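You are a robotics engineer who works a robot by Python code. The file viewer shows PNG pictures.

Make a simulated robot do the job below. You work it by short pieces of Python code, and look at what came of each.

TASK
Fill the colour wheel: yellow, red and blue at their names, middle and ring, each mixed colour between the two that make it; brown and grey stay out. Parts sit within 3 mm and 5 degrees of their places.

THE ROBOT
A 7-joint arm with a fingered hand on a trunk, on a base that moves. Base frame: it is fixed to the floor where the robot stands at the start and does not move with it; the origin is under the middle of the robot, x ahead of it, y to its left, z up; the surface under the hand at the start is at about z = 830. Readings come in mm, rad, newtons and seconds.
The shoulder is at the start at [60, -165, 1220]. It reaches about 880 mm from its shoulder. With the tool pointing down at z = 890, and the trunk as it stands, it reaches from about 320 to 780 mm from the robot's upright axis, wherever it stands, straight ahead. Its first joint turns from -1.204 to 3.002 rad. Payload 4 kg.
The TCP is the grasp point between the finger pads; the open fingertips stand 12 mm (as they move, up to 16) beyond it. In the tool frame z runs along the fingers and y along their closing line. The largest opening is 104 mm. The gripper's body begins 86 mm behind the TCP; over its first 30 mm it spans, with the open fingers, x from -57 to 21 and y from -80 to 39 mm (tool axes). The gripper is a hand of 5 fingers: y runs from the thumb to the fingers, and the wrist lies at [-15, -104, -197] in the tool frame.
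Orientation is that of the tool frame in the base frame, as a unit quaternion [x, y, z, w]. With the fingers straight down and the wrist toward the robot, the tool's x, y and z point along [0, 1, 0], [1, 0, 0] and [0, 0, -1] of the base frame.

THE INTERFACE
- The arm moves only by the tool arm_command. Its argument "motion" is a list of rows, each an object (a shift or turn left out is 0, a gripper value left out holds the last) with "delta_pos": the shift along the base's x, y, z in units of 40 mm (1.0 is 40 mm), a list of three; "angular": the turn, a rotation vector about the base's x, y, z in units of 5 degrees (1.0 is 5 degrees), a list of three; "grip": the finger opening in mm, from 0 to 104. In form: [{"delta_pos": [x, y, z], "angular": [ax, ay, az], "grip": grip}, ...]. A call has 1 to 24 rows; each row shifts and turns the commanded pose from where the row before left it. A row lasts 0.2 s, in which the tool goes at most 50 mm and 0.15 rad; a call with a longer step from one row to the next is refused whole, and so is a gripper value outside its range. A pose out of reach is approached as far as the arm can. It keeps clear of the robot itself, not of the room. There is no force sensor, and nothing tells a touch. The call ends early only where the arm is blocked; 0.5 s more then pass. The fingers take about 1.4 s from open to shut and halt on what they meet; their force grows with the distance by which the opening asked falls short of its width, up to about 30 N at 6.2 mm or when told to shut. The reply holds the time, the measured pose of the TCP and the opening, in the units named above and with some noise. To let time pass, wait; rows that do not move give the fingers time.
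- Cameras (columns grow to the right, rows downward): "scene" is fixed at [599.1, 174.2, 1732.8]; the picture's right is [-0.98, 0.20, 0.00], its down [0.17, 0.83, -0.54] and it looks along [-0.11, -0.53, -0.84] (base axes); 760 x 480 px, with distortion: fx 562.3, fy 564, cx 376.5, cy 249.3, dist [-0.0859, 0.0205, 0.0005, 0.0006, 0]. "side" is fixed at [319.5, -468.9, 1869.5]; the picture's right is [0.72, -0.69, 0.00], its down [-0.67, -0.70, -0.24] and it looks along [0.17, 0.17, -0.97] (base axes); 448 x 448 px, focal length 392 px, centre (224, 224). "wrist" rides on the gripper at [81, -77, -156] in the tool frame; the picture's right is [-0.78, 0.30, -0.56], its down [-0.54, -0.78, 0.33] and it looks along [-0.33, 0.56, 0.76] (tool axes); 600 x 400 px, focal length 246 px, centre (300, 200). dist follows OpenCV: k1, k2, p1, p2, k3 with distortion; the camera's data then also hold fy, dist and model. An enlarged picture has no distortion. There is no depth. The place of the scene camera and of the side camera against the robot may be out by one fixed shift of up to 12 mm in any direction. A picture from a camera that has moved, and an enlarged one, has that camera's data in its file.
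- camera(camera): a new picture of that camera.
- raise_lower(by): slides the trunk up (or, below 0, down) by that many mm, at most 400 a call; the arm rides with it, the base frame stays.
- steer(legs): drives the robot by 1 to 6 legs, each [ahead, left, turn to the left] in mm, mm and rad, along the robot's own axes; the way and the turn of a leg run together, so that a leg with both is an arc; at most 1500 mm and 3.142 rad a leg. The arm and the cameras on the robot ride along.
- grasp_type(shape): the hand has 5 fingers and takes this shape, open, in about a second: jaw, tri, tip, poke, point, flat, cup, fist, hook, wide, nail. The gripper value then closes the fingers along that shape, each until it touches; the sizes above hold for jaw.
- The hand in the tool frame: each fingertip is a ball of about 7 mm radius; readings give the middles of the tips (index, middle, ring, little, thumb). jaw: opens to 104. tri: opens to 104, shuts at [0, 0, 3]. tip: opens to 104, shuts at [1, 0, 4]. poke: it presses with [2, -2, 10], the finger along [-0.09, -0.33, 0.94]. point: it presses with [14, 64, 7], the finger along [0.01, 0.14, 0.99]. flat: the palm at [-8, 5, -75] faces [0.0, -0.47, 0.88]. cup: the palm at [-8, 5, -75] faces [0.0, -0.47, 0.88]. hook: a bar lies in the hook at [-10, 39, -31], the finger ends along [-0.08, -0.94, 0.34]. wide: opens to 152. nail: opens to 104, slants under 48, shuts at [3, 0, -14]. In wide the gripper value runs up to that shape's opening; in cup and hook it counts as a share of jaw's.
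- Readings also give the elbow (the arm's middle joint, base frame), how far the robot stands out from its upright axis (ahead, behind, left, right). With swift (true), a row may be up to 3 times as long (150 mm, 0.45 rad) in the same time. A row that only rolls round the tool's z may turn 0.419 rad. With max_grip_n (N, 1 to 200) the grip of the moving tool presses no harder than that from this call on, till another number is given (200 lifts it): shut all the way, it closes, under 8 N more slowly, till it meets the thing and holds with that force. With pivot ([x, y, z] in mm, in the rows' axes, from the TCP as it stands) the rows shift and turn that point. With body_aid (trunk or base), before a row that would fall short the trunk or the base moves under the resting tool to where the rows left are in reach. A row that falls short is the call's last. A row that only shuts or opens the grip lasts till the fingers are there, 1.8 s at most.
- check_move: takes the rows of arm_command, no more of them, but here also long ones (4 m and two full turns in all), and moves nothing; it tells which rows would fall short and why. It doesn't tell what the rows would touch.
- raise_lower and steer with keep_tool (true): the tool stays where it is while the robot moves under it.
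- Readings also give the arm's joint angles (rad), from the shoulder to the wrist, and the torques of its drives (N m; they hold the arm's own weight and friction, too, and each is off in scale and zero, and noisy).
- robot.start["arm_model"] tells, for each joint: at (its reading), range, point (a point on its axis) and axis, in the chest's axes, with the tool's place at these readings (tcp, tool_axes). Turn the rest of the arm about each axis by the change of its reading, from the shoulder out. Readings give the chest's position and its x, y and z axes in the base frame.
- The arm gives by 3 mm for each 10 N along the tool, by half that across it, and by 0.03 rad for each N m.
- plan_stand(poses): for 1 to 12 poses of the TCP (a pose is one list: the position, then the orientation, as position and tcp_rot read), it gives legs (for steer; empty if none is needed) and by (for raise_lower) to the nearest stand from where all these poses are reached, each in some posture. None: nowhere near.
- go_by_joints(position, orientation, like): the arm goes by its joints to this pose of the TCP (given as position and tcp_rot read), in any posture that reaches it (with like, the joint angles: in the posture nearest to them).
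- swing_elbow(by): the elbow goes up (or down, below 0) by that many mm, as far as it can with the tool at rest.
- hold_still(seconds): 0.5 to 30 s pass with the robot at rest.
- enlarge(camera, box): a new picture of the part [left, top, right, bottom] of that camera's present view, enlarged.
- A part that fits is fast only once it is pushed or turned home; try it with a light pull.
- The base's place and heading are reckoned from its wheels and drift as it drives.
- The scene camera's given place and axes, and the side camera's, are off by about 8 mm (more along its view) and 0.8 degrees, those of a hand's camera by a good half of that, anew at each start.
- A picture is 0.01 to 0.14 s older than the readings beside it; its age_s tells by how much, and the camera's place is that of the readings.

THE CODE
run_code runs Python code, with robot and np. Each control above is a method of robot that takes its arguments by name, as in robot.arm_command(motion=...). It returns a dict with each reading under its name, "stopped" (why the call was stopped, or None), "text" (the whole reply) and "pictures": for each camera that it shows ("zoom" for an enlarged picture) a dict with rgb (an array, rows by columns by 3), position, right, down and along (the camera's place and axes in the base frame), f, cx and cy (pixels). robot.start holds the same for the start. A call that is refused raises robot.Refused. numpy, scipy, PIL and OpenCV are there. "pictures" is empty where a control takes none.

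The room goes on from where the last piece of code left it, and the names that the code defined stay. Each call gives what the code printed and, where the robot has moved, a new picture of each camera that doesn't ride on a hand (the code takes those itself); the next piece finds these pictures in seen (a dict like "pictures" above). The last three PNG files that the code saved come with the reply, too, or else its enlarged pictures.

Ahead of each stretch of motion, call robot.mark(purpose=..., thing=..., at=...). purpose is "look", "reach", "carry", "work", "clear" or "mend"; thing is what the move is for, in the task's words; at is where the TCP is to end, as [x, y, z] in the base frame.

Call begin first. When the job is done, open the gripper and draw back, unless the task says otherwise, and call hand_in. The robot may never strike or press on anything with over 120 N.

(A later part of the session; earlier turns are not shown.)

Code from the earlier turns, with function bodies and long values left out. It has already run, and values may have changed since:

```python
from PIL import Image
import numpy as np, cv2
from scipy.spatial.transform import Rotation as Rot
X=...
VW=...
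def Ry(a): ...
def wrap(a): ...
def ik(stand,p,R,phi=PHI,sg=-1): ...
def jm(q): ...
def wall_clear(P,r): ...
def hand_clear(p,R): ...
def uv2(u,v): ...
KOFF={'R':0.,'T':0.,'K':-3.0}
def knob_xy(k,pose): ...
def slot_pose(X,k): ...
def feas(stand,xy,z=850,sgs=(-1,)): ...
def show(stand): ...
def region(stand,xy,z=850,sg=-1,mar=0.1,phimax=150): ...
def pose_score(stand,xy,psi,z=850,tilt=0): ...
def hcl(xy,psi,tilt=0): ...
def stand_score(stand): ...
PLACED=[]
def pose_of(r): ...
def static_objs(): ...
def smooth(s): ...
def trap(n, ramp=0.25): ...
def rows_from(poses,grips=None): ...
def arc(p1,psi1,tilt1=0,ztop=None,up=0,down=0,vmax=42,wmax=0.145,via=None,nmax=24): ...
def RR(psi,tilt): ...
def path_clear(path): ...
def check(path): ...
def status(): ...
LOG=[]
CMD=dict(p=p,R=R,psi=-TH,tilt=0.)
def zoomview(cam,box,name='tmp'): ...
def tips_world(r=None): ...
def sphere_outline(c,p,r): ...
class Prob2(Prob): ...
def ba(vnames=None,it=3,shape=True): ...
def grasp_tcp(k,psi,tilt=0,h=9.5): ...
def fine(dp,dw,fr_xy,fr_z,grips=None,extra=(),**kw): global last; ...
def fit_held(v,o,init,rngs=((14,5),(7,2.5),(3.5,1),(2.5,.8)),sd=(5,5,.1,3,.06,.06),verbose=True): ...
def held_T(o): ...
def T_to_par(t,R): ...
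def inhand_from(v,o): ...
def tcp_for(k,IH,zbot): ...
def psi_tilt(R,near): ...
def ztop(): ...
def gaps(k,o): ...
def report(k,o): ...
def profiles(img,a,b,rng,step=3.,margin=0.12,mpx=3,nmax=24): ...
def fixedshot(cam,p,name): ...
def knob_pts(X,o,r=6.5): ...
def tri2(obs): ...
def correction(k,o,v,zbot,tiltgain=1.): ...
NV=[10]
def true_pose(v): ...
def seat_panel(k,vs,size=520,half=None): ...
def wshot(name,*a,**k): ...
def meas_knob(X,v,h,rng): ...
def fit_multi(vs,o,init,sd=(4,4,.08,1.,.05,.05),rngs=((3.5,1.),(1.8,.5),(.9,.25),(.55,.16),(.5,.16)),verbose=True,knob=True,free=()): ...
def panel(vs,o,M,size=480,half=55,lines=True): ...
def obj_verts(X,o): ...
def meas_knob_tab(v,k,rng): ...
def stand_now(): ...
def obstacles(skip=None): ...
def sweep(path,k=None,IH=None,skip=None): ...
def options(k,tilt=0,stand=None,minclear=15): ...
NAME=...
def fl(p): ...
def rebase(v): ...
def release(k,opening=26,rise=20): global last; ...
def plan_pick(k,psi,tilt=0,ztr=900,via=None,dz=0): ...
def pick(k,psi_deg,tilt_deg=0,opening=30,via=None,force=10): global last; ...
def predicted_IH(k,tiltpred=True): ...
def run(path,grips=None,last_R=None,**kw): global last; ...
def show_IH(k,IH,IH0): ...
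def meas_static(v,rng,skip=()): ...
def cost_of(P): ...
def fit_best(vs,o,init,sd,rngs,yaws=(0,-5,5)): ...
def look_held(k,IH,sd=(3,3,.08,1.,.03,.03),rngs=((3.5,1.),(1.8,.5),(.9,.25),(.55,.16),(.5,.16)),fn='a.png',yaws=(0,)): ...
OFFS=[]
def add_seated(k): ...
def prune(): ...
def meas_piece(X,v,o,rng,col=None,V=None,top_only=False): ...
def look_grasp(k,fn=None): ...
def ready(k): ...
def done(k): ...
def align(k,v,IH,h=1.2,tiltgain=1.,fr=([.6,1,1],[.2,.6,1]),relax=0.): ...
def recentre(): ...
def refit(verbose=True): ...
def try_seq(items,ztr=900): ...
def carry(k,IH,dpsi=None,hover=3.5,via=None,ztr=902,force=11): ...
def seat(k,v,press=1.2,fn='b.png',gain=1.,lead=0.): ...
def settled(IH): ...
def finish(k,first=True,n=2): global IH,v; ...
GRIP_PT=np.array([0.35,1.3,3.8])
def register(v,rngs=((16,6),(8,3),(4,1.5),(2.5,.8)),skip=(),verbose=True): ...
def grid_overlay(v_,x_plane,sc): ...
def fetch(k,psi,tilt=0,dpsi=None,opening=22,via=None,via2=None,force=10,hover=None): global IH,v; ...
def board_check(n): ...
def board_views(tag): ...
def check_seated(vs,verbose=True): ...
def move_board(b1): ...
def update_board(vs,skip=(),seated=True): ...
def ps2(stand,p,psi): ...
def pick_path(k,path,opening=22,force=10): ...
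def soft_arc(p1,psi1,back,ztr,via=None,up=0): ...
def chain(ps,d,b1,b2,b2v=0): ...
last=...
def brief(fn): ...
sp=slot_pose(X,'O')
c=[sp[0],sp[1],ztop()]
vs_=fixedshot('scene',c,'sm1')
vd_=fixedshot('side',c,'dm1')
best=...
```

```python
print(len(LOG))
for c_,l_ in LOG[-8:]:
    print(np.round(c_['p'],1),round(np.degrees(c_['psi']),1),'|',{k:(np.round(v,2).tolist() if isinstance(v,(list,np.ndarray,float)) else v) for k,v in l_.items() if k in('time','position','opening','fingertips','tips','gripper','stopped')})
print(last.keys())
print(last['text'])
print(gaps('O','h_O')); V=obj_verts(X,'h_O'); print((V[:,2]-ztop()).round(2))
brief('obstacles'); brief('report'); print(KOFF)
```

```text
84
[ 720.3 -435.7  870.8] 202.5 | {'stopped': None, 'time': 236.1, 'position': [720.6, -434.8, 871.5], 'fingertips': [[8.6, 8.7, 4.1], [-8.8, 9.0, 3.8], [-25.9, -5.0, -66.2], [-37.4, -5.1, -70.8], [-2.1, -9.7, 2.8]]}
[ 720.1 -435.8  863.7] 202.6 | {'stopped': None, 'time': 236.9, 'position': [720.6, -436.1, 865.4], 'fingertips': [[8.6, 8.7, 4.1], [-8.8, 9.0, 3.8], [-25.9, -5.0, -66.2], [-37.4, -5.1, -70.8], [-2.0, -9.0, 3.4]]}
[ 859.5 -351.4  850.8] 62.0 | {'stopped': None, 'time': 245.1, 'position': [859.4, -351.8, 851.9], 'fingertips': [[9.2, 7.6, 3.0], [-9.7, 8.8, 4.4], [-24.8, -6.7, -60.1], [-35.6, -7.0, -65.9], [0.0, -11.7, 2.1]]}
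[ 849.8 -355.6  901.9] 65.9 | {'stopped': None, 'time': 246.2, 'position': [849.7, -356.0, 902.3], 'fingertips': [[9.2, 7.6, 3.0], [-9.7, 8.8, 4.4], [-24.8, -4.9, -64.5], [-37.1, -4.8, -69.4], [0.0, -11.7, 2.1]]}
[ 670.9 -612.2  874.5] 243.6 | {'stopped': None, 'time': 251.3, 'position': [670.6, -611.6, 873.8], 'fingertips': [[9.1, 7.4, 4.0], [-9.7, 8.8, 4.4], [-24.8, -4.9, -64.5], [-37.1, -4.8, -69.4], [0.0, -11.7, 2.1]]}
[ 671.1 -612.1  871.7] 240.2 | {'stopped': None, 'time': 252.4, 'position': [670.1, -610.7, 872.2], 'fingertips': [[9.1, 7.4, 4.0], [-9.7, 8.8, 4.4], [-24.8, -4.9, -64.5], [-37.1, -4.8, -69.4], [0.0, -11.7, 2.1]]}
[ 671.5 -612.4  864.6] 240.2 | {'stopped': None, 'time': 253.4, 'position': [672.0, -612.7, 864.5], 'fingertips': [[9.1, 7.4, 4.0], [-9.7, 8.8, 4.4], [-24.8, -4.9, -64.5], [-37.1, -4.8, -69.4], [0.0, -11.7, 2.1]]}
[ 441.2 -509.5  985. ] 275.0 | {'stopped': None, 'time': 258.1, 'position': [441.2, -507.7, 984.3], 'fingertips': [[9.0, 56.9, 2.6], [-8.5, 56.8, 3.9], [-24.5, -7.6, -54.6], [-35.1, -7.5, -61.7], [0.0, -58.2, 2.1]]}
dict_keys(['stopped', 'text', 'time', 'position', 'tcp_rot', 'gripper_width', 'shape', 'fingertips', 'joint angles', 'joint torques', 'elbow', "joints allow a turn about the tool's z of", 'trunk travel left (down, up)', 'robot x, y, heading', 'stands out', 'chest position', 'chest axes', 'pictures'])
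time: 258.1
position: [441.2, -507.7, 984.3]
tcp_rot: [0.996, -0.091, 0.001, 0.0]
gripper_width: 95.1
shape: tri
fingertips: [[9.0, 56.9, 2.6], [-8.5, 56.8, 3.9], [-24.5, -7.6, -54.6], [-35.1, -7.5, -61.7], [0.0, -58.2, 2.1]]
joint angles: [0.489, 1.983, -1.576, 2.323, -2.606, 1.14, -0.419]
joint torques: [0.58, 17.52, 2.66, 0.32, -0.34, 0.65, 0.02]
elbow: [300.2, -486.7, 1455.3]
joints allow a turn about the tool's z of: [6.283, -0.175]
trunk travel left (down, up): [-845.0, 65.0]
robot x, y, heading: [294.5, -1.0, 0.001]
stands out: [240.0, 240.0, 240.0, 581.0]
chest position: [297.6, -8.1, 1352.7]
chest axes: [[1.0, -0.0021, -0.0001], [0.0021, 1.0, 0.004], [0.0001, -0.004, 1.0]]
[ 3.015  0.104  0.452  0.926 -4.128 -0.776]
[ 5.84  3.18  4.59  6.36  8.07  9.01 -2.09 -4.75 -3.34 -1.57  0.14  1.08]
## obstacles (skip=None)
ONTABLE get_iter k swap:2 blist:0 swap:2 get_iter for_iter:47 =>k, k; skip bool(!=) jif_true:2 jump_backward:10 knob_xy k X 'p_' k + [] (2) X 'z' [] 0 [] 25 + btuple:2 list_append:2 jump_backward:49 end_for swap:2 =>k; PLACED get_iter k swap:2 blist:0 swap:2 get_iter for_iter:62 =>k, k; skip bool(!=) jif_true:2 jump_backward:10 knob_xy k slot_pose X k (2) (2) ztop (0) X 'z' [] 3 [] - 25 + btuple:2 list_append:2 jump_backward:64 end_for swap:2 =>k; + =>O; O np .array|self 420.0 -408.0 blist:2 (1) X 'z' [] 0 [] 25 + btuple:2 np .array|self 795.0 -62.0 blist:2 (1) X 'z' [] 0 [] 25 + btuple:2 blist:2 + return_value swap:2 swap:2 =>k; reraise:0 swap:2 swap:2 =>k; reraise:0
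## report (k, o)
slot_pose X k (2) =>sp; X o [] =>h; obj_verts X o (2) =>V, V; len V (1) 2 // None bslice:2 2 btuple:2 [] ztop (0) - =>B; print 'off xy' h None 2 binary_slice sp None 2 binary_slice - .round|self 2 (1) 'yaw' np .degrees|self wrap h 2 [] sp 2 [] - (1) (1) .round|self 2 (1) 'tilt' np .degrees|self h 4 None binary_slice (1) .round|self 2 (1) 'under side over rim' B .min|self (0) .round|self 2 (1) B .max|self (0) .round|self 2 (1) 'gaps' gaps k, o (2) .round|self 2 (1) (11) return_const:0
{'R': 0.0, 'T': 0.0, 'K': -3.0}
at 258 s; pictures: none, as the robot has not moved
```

```python
print(NV, list(VW.keys())[-14:])
n=str(NV[0])
hO=X['h_O'].copy()
Image.fromarray(seat_panel('O',[VW['w'+n],VW['s'+n],VW['d'+n]],600)).save('a.png')
M,P=fit_multi([VW['w'+n],VW['s'+n],VW['d'+n]],'h_O',[sp[0],sp[1],sp[2],ztop()-4,0,0],sd=(3,3,.05,3,.05,.05),verbose=True)
report('O','h_O')
X['h_O']=hO.copy()
```

```text
[88] ['De', 'w86', 's86', 'd86', 'w87', 's87', 'd87', 'w88', 's88', 'd88', 'Sf', 'Df', 'sm1', 'dm1']
held {'w88': (101, 0.87), 's88': (59, 1.21), 'd88': (17, 0.59)} edges ['w0:10', 'w11:47', 'w9:33', 's6:30', 's11:12', 's4:3', 's7:14', 'd7:17'] knob 11 sd [0.07 0.06 0.14] [0.21 0.36 0.4 ]
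off xy [-0.45 -0.93] yaw -0.45 tilt [0.87 5.21] under side over rim -5.65 0.12 gaps [ 0.18 -0.12 -0.13 -0.1   1.45  1.36]
at 258 s; pictures: a.png
```

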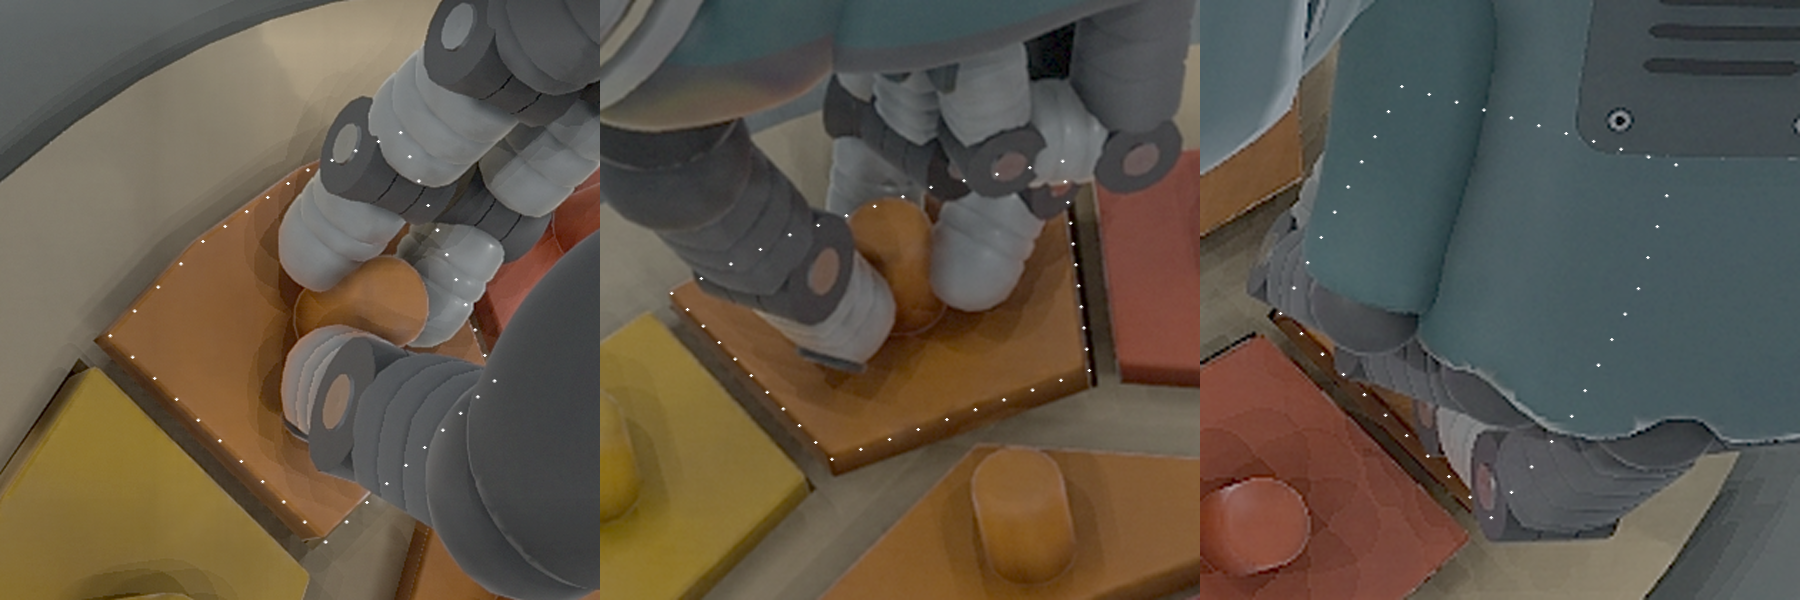

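```python
t,Rp=held_T('h_O')
kp=t+Rp@np.array([0,0,X['z'][1]+9.5])
psi=np.radians(243)
Dt=Rot.from_rotvec([X['h_O'][4],X['h_O'][5],0]).as_matrix()
Rg=Dt@RR(psi,0)
off=np.mean(OFFS[-2:],0)
pg=kp-Rg@GRIP_PT-off
print(kp.round(1),pg.round(1),off.round(2))
path=arc(pg,psi,0,up=0,down=40)
for p,a,b in path: print(p.round(1),round(np.degrees(a),1))
print(check(path)); print(sweep(path,skip='O'))
# fingertip clearance to the plate top (piece frame) at the grasp
for tip in ([9,18,4],[-9,18,4],[0,-18,3],[9,8,4],[-9,8,4],[0,-10,3]):
    q=Rp.T@(pg+off+Rg@np.array(tip)-t); print(q.round(1),'over plate',round(q[2]-7-8,1))
brief('rows_from'); brief('check')
```

```text
[ 672.7 -613.2  863.7] [ 673.3 -612.5  868.4] [-0.18  0.29 -0.8 ]
[ 456.3 -516.2  980. ] 272.9
[ 490.3 -531.3  968.8] 268.2
[ 528.1 -548.1  956.3] 263.0
[ 565.9 -564.9  943.9] 257.8
[ 603.7 -581.6  931.4] 252.6
[ 641.5 -598.4  918.9] 247.4
[ 673.3 -612.5  895.2] 243.0
[ 673.3 -612.5  876.7] 243.0
[ 673.3 -612.5  868.4] 243.0
every row is in reach
{'knobs': np.float64(16.5), 'piece_wall': 1000, 'low': 1000, 'hand_wall': 56}
[ 15.7 -10.3  17.3] over plate 2.3
[  0.  -19.1  17.3] over plate 2.3
[-9.8 16.6 18.3] over plate 3.3
[10.8 -1.6 17.3] over plate 2.3
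[ -4.9 -10.4  17.3] over plate 2.3
[-5.8  9.7 18.3] over plate 3.3
## rows_from (poses, grips=None)
CMD 'p' [] CMD 'R' [] =>R, p; blist:0 =>rows; enumerate poses (1) get_iter for_iter:180 unpack_sequence:2 =>i; unpack_sequence:2 =>p1, R1; p1, p - 40 / get_iter a swap:2 blist:0 swap:2 get_iter for_iter:14 =>a; float a (1) list_append:2 jump_backward:16 end_for swap:2 =>a; np .degrees|self Rot .from_matrix|self R1, R .T @ (1) .as_rotvec|self (0) (1) 5 / get_iter a swap:2 blist:0 swap:2 get_iter for_iter:14 =>a; float a (1) list_append:2 jump_backward:16 end_for swap:2 =>a; ('delta_pos', 'angular') bconst_key_map:2 =>row; grips jif_none:21 grips, i [] jif_none:16 float grips, i [] (1) row 'grip' =>; rows .append|self row (1) p1, R1 =>R, p; jump_backward:182 end_for rows return_value swap:2 swap:2 =>a; reraise:0 swap:2 swap:2 =>a; reraise:0
## check (path)
path get_iter p a b swap:4 blist:0 swap:2 get_iter for_iter:18 unpack_sequence:3 =>p, a; =>b, p; RR a, b (2) btuple:2 list_append:2 jump_backward:20 end_for =>poses; =>a; =>p; =>b; len poses (1) 24 bool(>) jif_false:81 np .round|self np .linspace|self 0 len poses (1) 1 - 24 (3) (1) get_iter i swap:2 blist:0 swap:2 get_iter for_iter:16 =>i, poses; int i (1) [] list_append:2 jump_backward:18 end_for =>poses; =>i; robot .check_move|self rows_from poses (1) ('motion',) (1) 'text' [] .split|self '\nfingertips' (1) 0 [] return_value swap:2 swap:4 =>b; =>a; =>p; reraise:0 swap:2 swap:2 =>i; reraise:0
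at 258 s; pictures: scene, side
```

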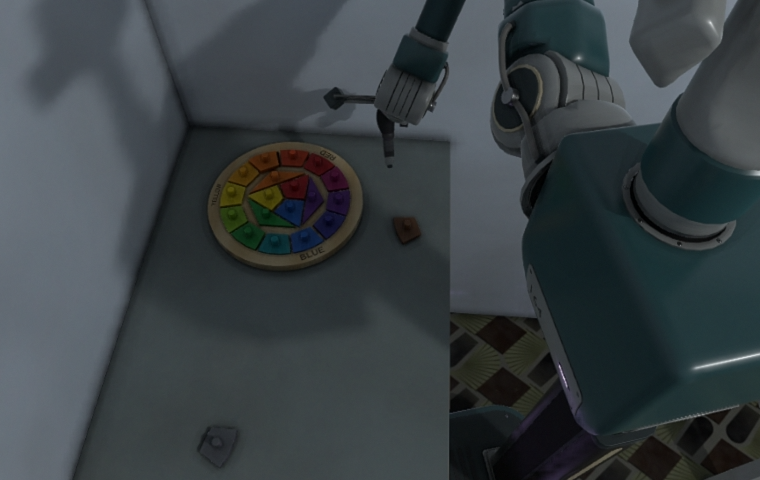

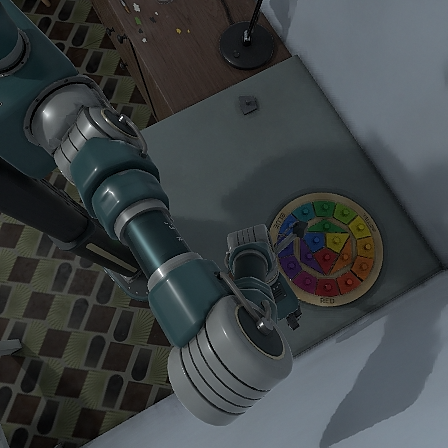

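```python
PLACED.remove('O')
robot.mark(purpose='mend',thing=NAME['O'],at=fl(pg))
path=arc(pg+[0,0,24],psi,0,up=0,down=18,vmax=38)
print(len(path),check(path),sweep(path,skip='O'))
ok=run(path,[22]*len(path),last_R=Rg); status()
v=wshot('wm2',(130,100,410,380),150); register(v,rngs=((10,4),(6,2),(3,1),(2.5,.8)),skip=['O'])
p,R=true_pose(v); print('true-cmd',(p-CMD['p']).round(2),np.degrees(Rot.from_matrix(R@CMD['R'].T).as_rotvec()).round(2))
h0=X['h_O'].copy()
M,P=fit_multi([v,VW['sm1'],VW['dm1']],'h_O',h0,sd=(2,2,.04,1.5,.04,.04)); report('O','h_O'); print((X['h_O']-h0).round(3))
Image.fromarray(panel([v],'h_O',M,800,55)).save('a.png')
```

```text
8 every row is in reach {'knobs': np.float64(23.8), 'piece_wall': 1000, 'low': 1000, 'hand_wall': 56}
t 260.2 pos [ 673.4 -612.2  891.8] err [ 0.13  0.35 -0.63] rot err deg [-0.06 -0.02 -0.3 ] w 24.3 tips [[9.0, 18.0, 3.9], [-9.0, 17.9, 3.0], [-0.2, -19.0, 2.7]]
   q [0.702, 1.232, -1.182, 1.157, -2.093, 1.426, -0.791] elbow [447.6, -480.8, 1255.3] elbow wall 103 chest z 1352.4
reg {'wm2': (510, 0.34)} [-2.26  1.22  1.12] [-0.03 -0.07 -0.06] sd [0.11 0.11 0.19]
true-cmd [ 0.67  0.29 -0.81] [-0.03  0.05 -0.34]
held {'wm2': (96, 0.22), 'sm1': (110, 0.38), 'dm1': (112, 0.3)} edges ['w1:23', 'w0:18', 'w11:8', 'w10:16', 'w9:13', 'w2:18', 's6:34', 's4:18', 's3:10', 's2:19', 's1:29', 'd7:35', 'd6:32', 'd4:14', 'd3:17', 'd2:14'] knob 0 sd [0.05 0.03 0.06] [0.1  0.23 0.18]
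off xy [3.35 1.09] yaw 3.72 tilt [ 3.55 -4.03] under side over rim -5.09 0.76 gaps [ 3.03 -0.14  0.26  0.81 -4.18 -0.71]
[ 0.06  -0.137  0.004 -0.27  -0.005 -0.009]
at 260 s; pictures: scene, side, a.png
```

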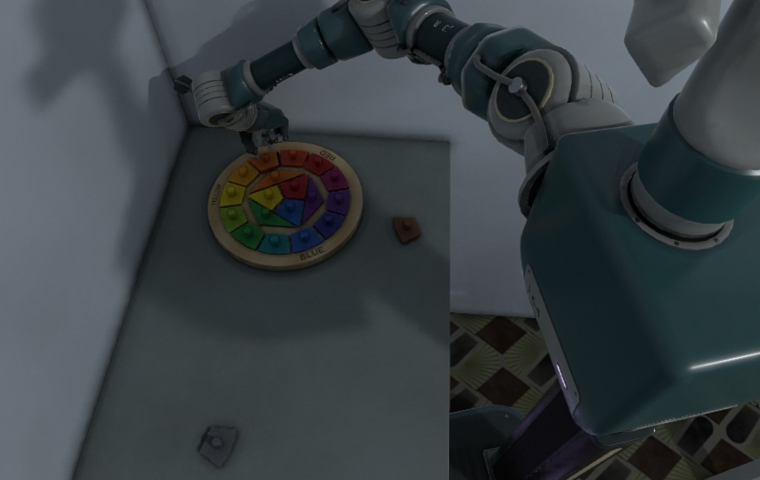

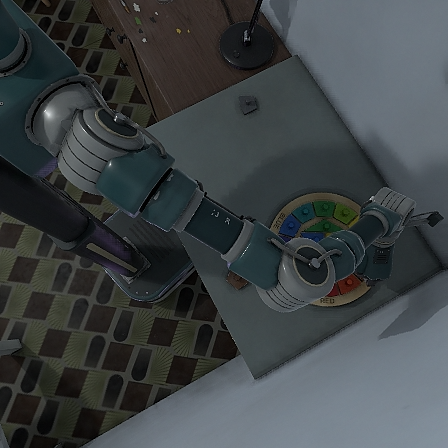

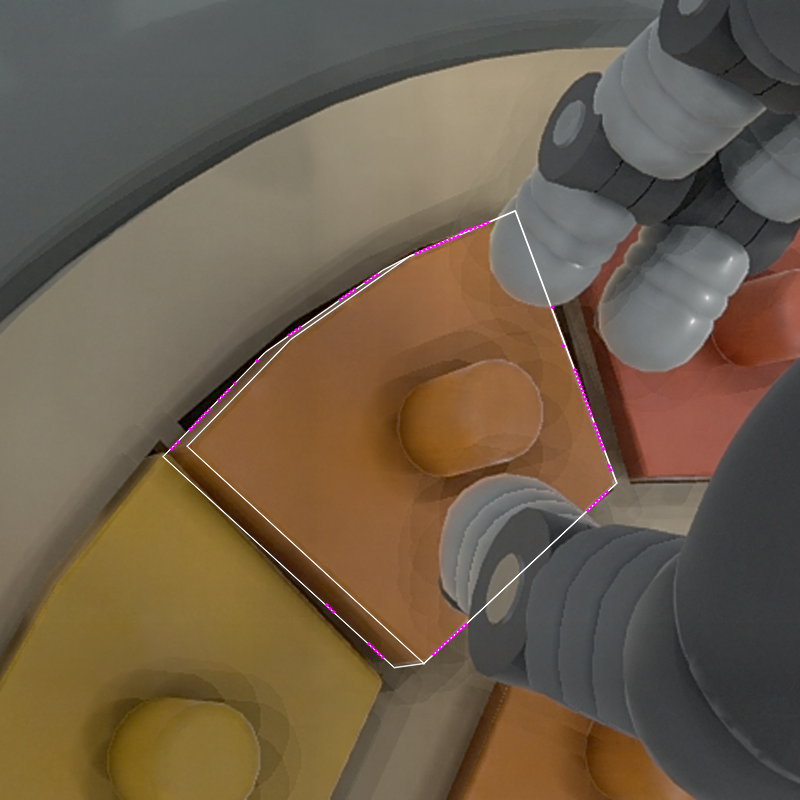

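```python
t,Rp=held_T('h_O')
kp=t+Rp@np.array([0,0,X['z'][1]+9.5])
p,R=true_pose(v)
ptrue=kp-R@GRIP_PT
dp=ptrue-p; print(dp.round(2))
fine(dp,np.zeros(3),[.7,1,1],[.4,.85,1],extra=[{},{'grip':0}],max_grip_n=10); status()
IH=(R.T@(t-ptrue),R.T@Rp)
print('IH',IH[0].round(2))
```

```text
[ -0.93  -0.04 -24.26]
t 261.8 pos [ 672.8 -611.6  868. ] err [ 0.46  0.98 -0.17] rot err deg [-0.1  -0.13 -0.31] w 6.9 tips [[8.5, 9.4, 4.4], [-9.3, 10.9, 4.3], [0.0, -13.5, 2.2]]
   q [0.677, 1.19, -1.19, 1.094, -2.101, 1.375, -0.794] elbow [455.2, -475.7, 1242.6] elbow wall 110 chest z 1352.2
IH [ 0.52  1.25 21.26]
at 262 s; pictures: scene, side
```

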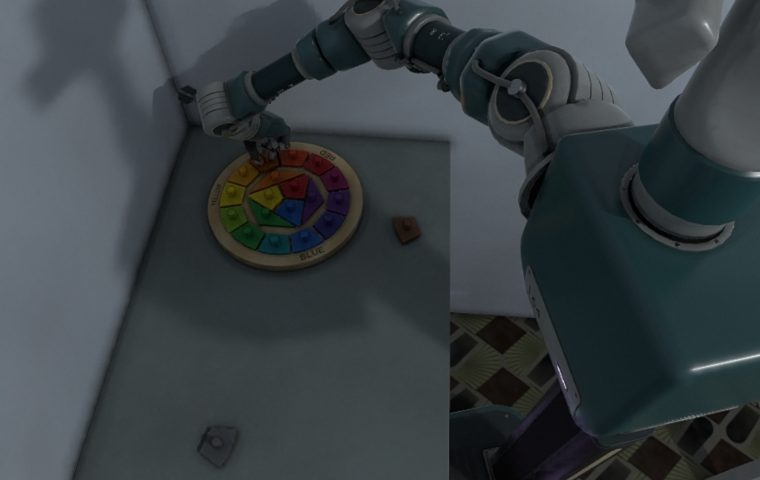

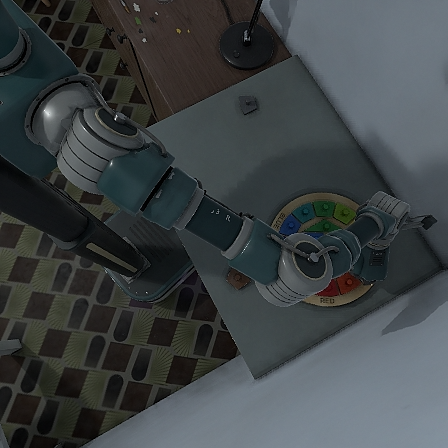

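```python
v,IH=look_held('O',IH,sd=(2,2,.04,1.5,.04,.04)); print(IH[0].round(2), np.degrees(np.arccos(-IH[1][2,2])).round(2), OFFS[-1].round(2))
print([ (round(l['time']),l['fingertips'][0],l['fingertips'][1],l['fingertips'][4]) for c_,l in LOG if l['gripper_width']<12][::3])
```

```text
reg {'w89': (431, 0.37)} [-1.16  0.2  -0.05] [-0.1   0.02 -0.19] sd [0.13 0.11 0.2 ]
held {'w89': (50, 0.21), 's89': (52, 0.4)} edges ['w1:6', 'w11:4', 'w10:28', 's6:24', 's4:5', 's1:23'] knob 12 sd [0.07 0.11 0.1 ] [0.26 0.55 0.21]
change in hand [-0.25  0.3  -0.81] [ 0.12  0.29 -0.26]
off xy [3.12 1.21] yaw 3.84 tilt [ 3.66 -4.4 ] under side over rim -5.28 0.89 gaps [ 2.78 -0.05  0.41  1.03 -4.07 -0.92]
[ 0.13  1.27 22.07] 0.78 [ 0.65  0.17 -0.01]
[(12, [9.6, 8.8, 3.6], [-9.0, 9.2, 5.7], [0.2, -10.9, 2.9]), (18, [9.5, 7.7, 4.3], [-8.7, 7.9, 5.1], [0.0, -10.0, 4.3]), (28, [9.1, 6.4, 4.1], [-9.3, 6.9, 3.5], [-0.1, -12.2, 2.0]), (36, [8.9, 8.1, 4.6], [-9.0, 9.6, 4.5], [-0.7, -9.1, 2.9]), (42, [8.9, 8.1, 4.6], [-7.8, 9.9, 4.5], [1.2, -8.8, 3.3]), (56, [7.6, 8.3, 4.3], [-8.8, 4.7, 4.0], [-1.6, -12.1, 3.4]), (67, [8.4, 2.8, 1.3], [-9.1, 11.3, 4.3], [1.1, -10.6, 1.9]), (72, [7.8, 4.0, 2.5], [-7.4, 11.0, 4.2], [-0.8, -9.6, 3.2]), (83, [8.9, 8.0, 4.4], [-8.7, 8.7, 3.9], [-0.2, -11.9, 3.2]), (91, [9.3, 6.4, 4.0], [-9.0, 10.9, 4.4], [0.4, -10.2, 2.9]), (97, [9.0, 4.6, 3.9], [-9.3, 11.0, 3.9], [-0.8, -9.7, 2.0]), (110, [8.7, 5.9, 2.8], [-9.4, 11.1, 3.9], [0.0, -8.7, 2.0]), (112, [9.1, 5.4, 3.1], [-9.2, 11.0, 3.9], [0.3, -10.7, 2.8]), (126, [9.4, 9.4, 4.5], [-8.8, 2.6, 3.4], [-0.2, -9.9, 1.5]), (128, [8.7, 9.7, 4.6], [-8.8, 2.6, 3.4], [-0.1, -9.7, 2.2]), (140, [7.3, 7.1, 3.5], [-9.2, 8.1, 4.1], [-0.2, -9.9, 3.1]), (153, [9.5, 7.3, 3.8], [-8.0, 10.3, 5.0], [0.9, -9.0, 2.7]), (161, [8.8, 7.8, 4.3],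 [-9.1, 8.0, 2.8], [0.1, -12.2, 1.3]), (168, [8.6, 8.7, 4.2], [-9.1, 8.0, 2.8], [-0.1, -10.1, 2.0]), (178, [10.1, 7.6, 4.8], [-9.9, 6.2, 2.4], [0.5, -10.9, 2.1]), (187, [9.3, 6.6, 4.3], [-9.4, 11.4, 4.3], [-0.4, -13.6, 3.5]), (194, [8.0, 6.5, 3.0], [-7.9, 10.0, 3.9], [0.7, -9.6, 3.5]), (204, [9.5, 9.2, 4.2], [-9.0, 7.7, 4.5], [0.8, -10.3, 2.8]), (220, [7.9, 9.6, 3.4], [-8.5, 11.6, 3.8], [-0.2, -14.3, 3.6]), (225, [9.1, 8.1, 4.1], [-8.8, 8.1, 2.4], [1.1, -11.5, 4.1]), (236, [8.6, 8.7, 4.1], [-8.8, 9.0, 3.8], [-2.1, -9.7, 2.8]), (246, [9.2, 7.6, 3.0], [-9.7, 8.8, 4.4], [0.0, -11.7, 2.1]), (253, [9.1, 7.4, 4.0], [-9.7, 8.8, 4.4], [0.0, -11.7, 2.1])]
at 262 s; pictures: a.png
```

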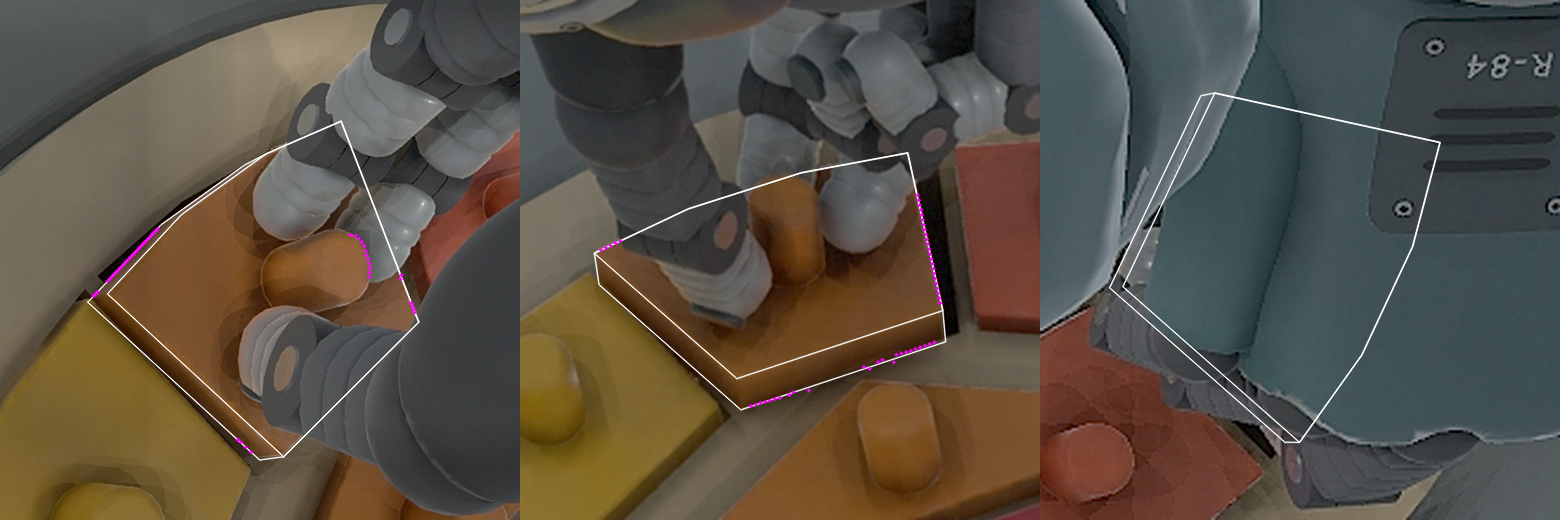

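```python
dp,dw=correction('O','h_O',v,ztop()+2.0,1.0); print(dp.round(2),np.degrees(dw).round(2))
robot.mark(purpose='mend',thing=NAME['O'],at=fl(CMD['p']+dp+[0,0,-7.5]))
fine(dp,dw,[0,0,.15,.6,1],[0,0,.55,1,1]); status()
v,IH=look_held('O',IH,sd=(2,2,.06,1.0,.03,.03)); print(IH[0].round(2), OFFS[-1].round(2))
```

```text
[-1.36  0.13  3.76] [-3.51  4.52 -3.84]
t 263.4 pos [ 671.3 -612.6  871.1] err [ 0.32 -0.14 -0.83] rot err deg [-0.21  0.12 -0.13] w 2.7 tips [[9.2, 6.0, 3.9], [-8.6, 8.3, 4.3], [0.1, -10.3, 2.6]]
   q [0.724, 1.126, -1.213, 1.03, -2.15, 1.499, -0.752] elbow [467.6, -467.9, 1232.7] elbow wall 121 chest z 1354.2
reg {'w90': (468, 0.39)} [-1.84  1.05  0.28] [-0.09 -0.03 -0.11] sd [0.13 0.1  0.19]
held {'w90': (133, 1.02), 's90': (86, 0.34), 'd90': (12, 0.62)} edges ['w0:17', 'w11:60', 'w10:20', 'w9:22', 's6:41', 's11:32', 's4:3', 's7:10', 'd7:12'] knob 14 sd [0.07 0.05 0.13] [0.15 0.34 0.38]
change in hand [-0.35  0.38 -0.02] [-2.77 -0.01 -0.11]
off xy [-0.89 -0.  ] yaw -2.69 tilt [0.02 0.17] under side over rim 1.12 1.3 gaps [-1.29  1.15  0.43 -0.2   0.71 -0.46]
[-0.38  1.26 22.1 ] [ 0.21 -0.22 -0.76]
at 263 s; pictures: scene, side, a.png
```

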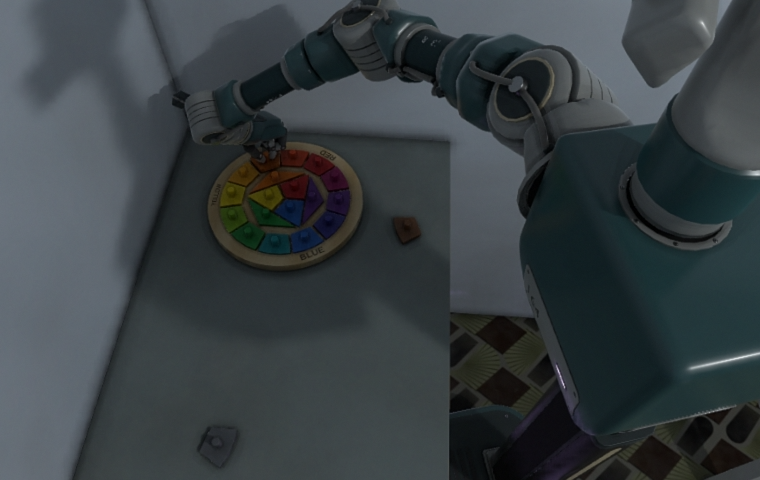

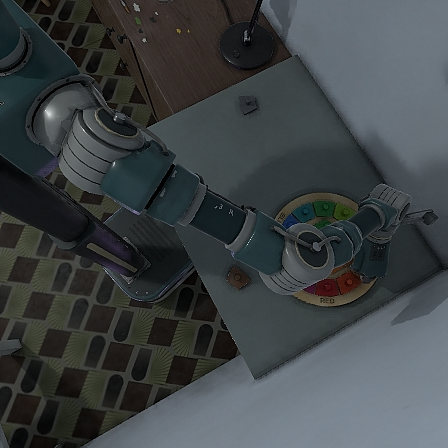

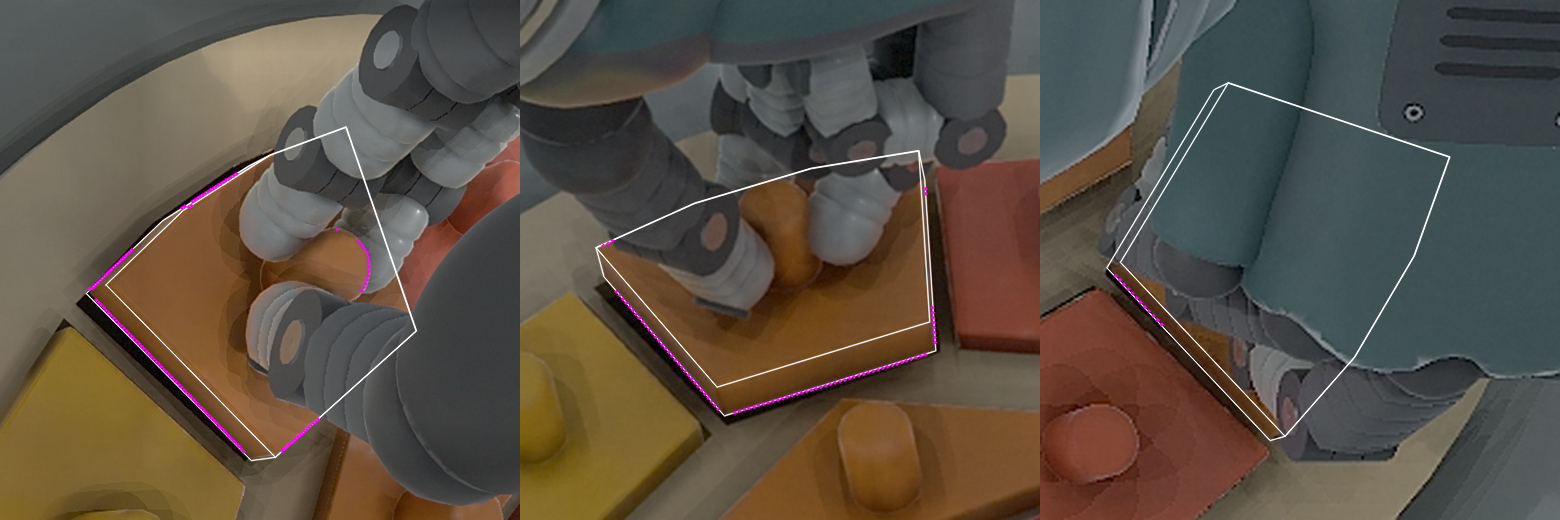

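```python
finish('O',first=False); status()
```

```text
correct [ 0.86  0.07 -0.23] [ 0.01 -0.    2.69]
reg {'w91': (466, 0.41)} [-1.61 -0.42 -0.13] [-0.12 -0.05 -0.19] sd [0.13 0.1  0.19]
held {'w91': (138, 0.55), 's91': (104, 0.32), 'd91': (36, 0.64)} edges ['w0:17', 'w11:60', 'w10:25', 'w9:22', 's6:35', 's11:35', 's4:4', 's7:30', 'd7:36'] knob 14 sd [0.06 0.05 0.12] [0.15 0.32 0.33]
change in hand [-0.1  -0.04  0.06] [ 0.01 -0.04  0.2 ]
off xy [-0.31  0.35] yaw -0.12 tilt [0.02 0.47] under side over rim 0.63 1.12 gaps [0.37 1.1  1.1  1.07 0.76 0.22]
   true-cmd [ 0.04  0.16 -0.92]
seat [ 0.26 -0.3  -6.82] [ 0.   -0.    0.12]
reg {'w92': (444, 0.4)} [-0.91  1.11 -0.15] [-0.06  0.   -0.24] sd [0.13 0.1  0.18]
under side now about -4.71 (floor -4.75)
t 265.6 pos [ 672.  -612.5  864.7] err [-0.11  0.18 -0.18] rot err deg [-0.12  0.32 -0.42] w 2.6 tips [[9.2, 6.0, 3.9], [-8.6, 8.3, 4.3], [0.1, -10.3, 2.6]]
   q [0.717, 1.121, -1.222, 1.028, -2.166, 1.47, -0.775] elbow [468.1, -465.7, 1233.9] elbow wall 123 chest z 1354.3
at 266 s; pictures: scene, side, a.png, b.png
```

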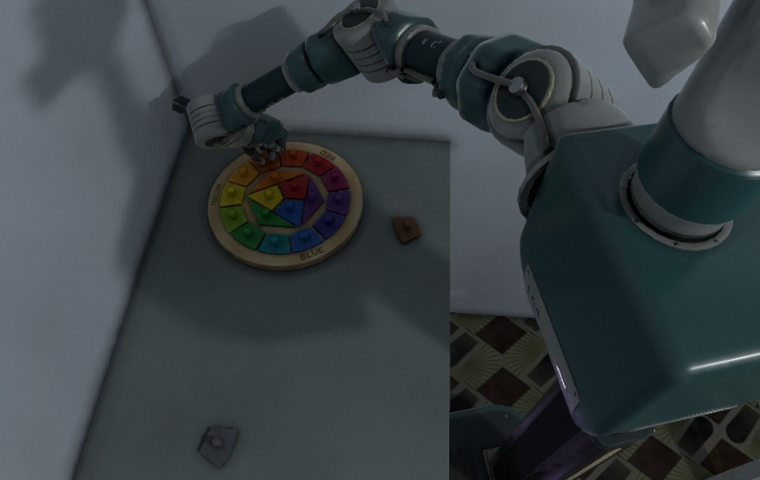

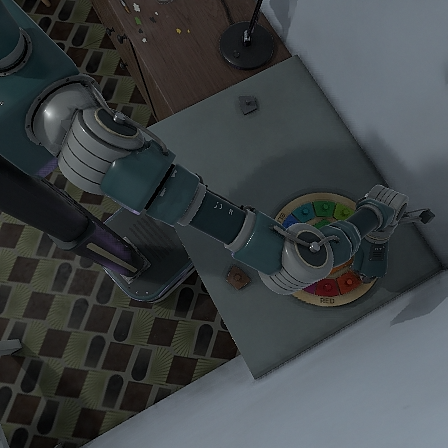

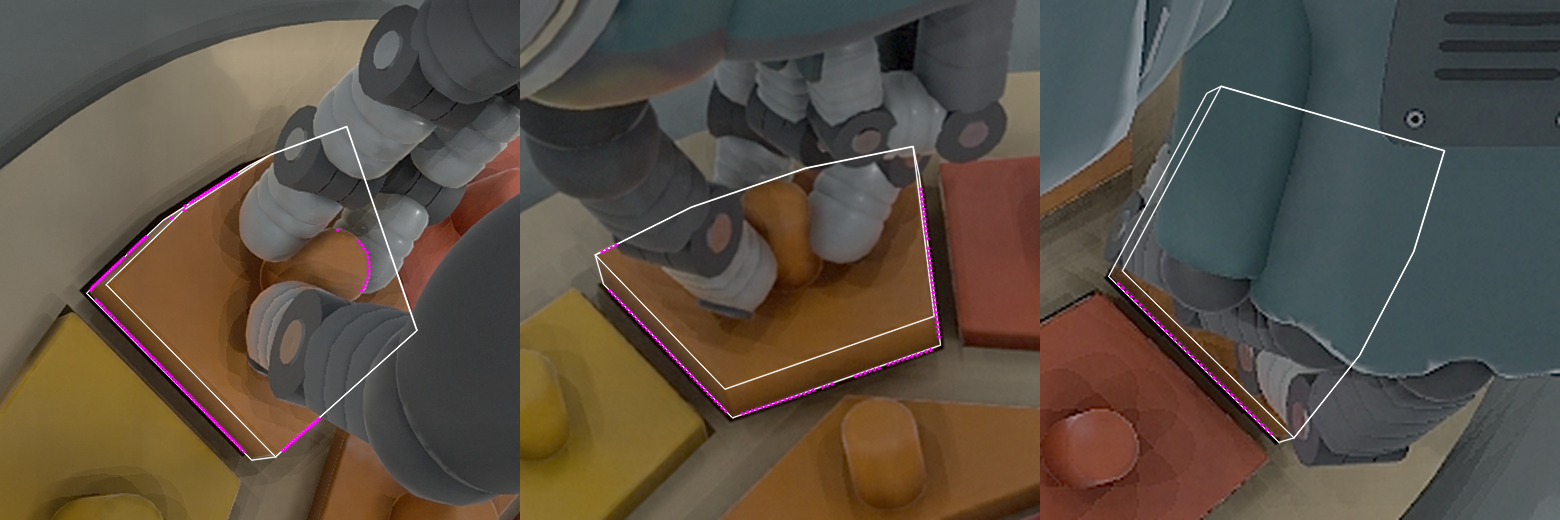

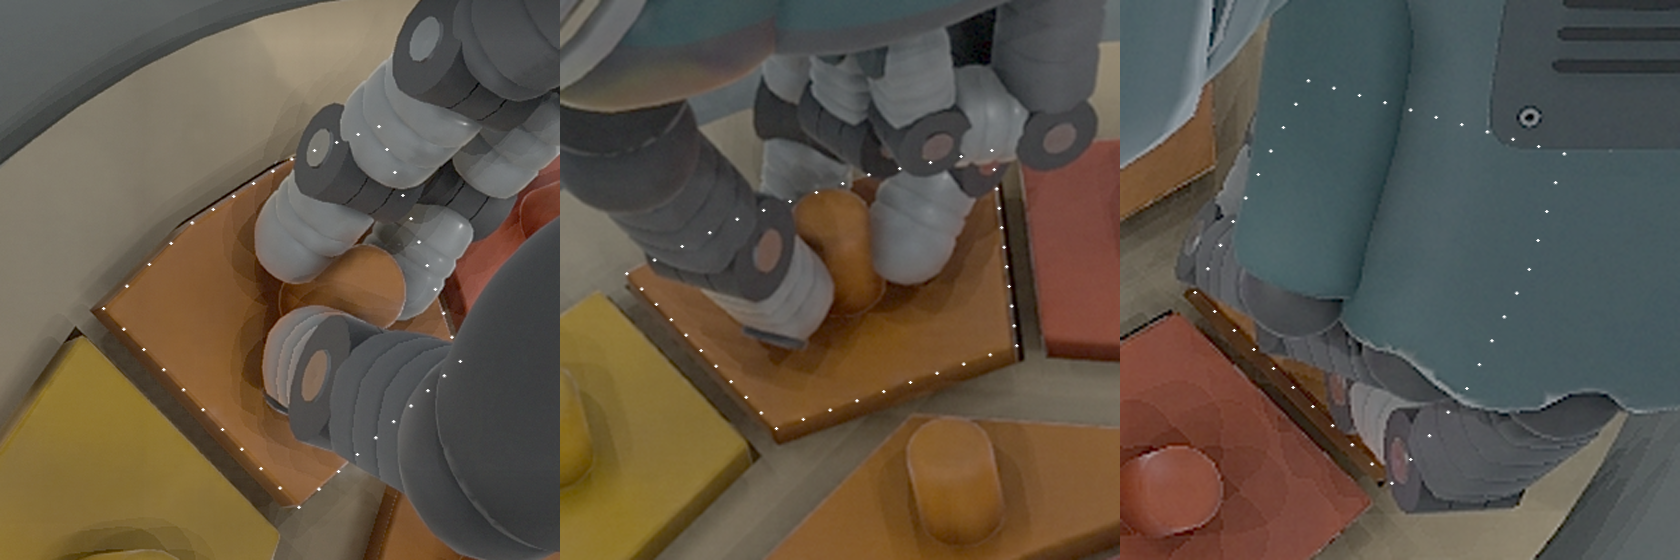

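```python
robot.mark(purpose='clear',thing=NAME['O'],at=fl(CMD['p']+[0,0,24]))
last=robot.arm_command(motion=[{'grip':30}]); status()
T=np.array(last['fingertips']); clear=min(np.hypot(T[i,0]+.3,T[i,1]-1.3) for i in (0,1,4))-13.5; print('finger to knob',round(clear,1))
if clear>3.5:
    fine(np.array([0,0,24.]),np.zeros(3),[1,1,1],[.2,.6,1]); status()
    PLACED.append('O')
v2=wshot('wm3',(130,100,410,380),150); register(v2,rngs=((8,3),(4,1.5),(2.5,.8)),skip=['O'])
Image.fromarray(seat_panel('O',[v2,fixedshot('scene',c,'sm3'),fixedshot('side',c,'dm3')],560)).save('a.png')
```

```text
t 267.8 pos [ 672.7 -611.9  863.8] err [ 0.59  0.78 -1.08] rot err deg [-0.01  0.28 -0.42] w 29.2 tips [[7.5, 18.7, 3.2], [-8.9, 18.9, 3.0], [1.1, -17.9, 2.0]]
   q [0.717, 1.121, -1.222, 1.028, -2.166, 1.47, -0.775] elbow [471.8, -467.6, 1233.6] elbow wall 122 chest z 1354.2
finger to knob 5.6
t 268.9 pos [ 671.5 -612.5  888. ] err [-0.61  0.18 -0.88] rot err deg [ 0.03  0.39 -0.42] w 30.5 tips [[8.2, 21.6, 4.1], [-9.1, 21.7, 3.5], [0.7, -22.9, 3.2]]
   q [0.735, 1.171, -1.213, 1.107, -2.157, 1.518, -0.768] elbow [459.2, -471.2, 1243.2] elbow wall 116 chest z 1354.2
reg {'wm3': (509, 0.46)} [-1.7   0.67  0.61] [-0.14 -0.03 -0.13] sd [0.12 0.11 0.2 ]
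at 269 s; pictures: scene, side, a.png
```

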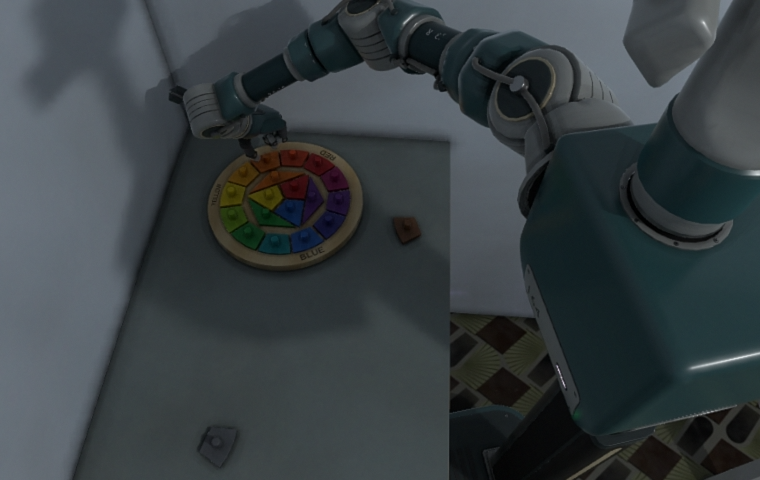

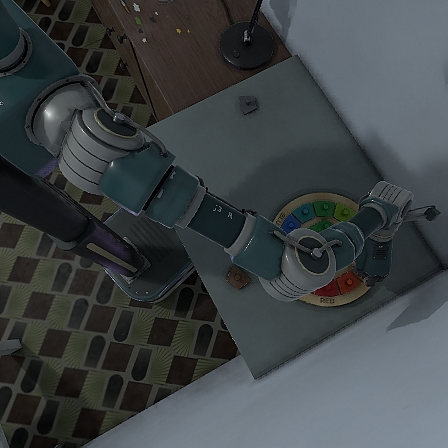

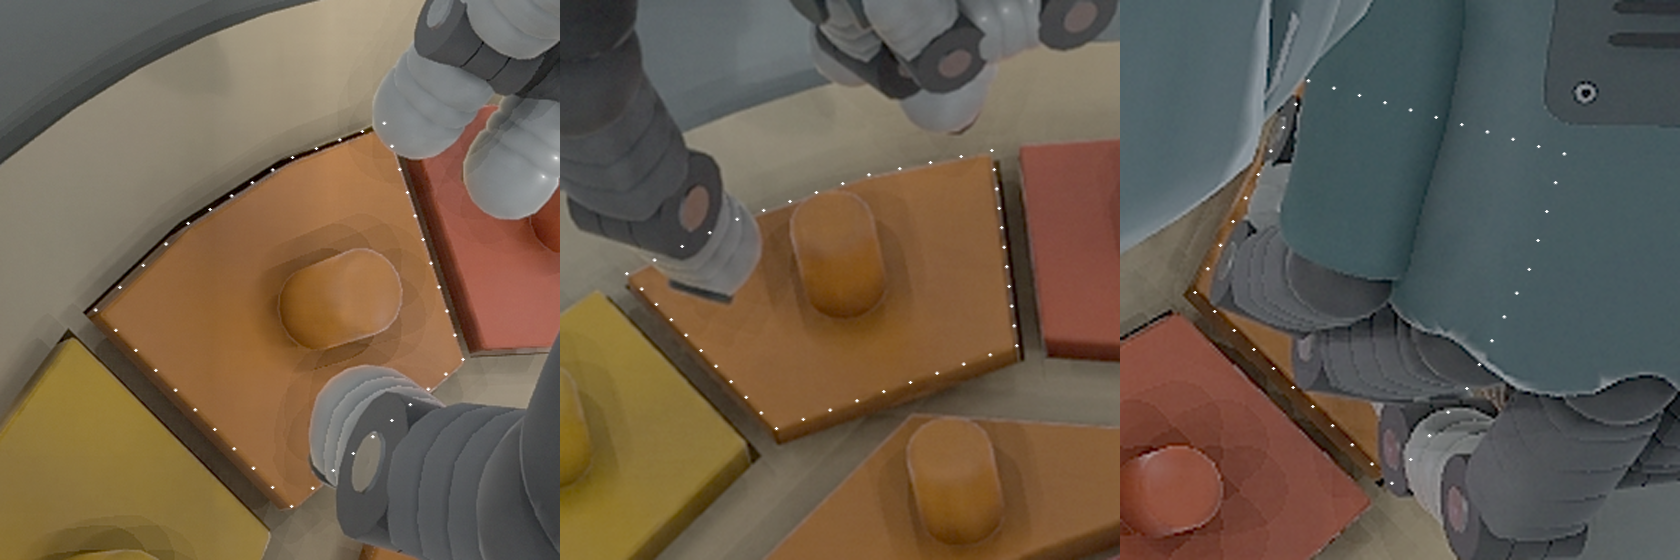

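```python
tgt=np.array([455,-515,985.])
for ps in (CMD['psi'],np.radians(260),np.radians(275)):
    path=arc(tgt,ps,0,up=35,down=0,vmax=38); ck=check(path); s=sweep(path); print(round(np.degrees(ps)),len(path),ck,s)
    if 'every row' in ck and s['hand_wall']>20: break
else: raise SystemExit
robot.mark(purpose='clear',thing=NAME['O'],at=fl(tgt))
gr=[30 if p[2]<925 else 95 for p,a,b in path]; print(gr)
run(path,gr); status()
bs=board_views('g')
```

```text
242 9 every row is in reach {'knobs': np.float64(15.5), 'piece_wall': 1000, 'low': 1000, 'hand_wall': 57}
[30, 30, 95, 95, 95, 95, 95, 95, 95]
t 271.7 pos [ 454.7 -514.3  984. ] err [-0.3  0.7 -1. ] rot err deg [-0.09  0.4  -0.25] w 95.9 tips [[9.1, 54.8, 3.1], [-8.4, 54.8, 4.4], [-0.2, -54.8, 2.6]]
   q [0.56, 1.871, -1.41, 2.164, -2.08, 1.374, -0.253] elbow [315.8, -498.4, 1418.8] elbow wall 52 chest z 1350.8
at 272 s; pictures: scene, side, 1136_zoom.png, 1137_zoom.png, 1138_zoom.png
```

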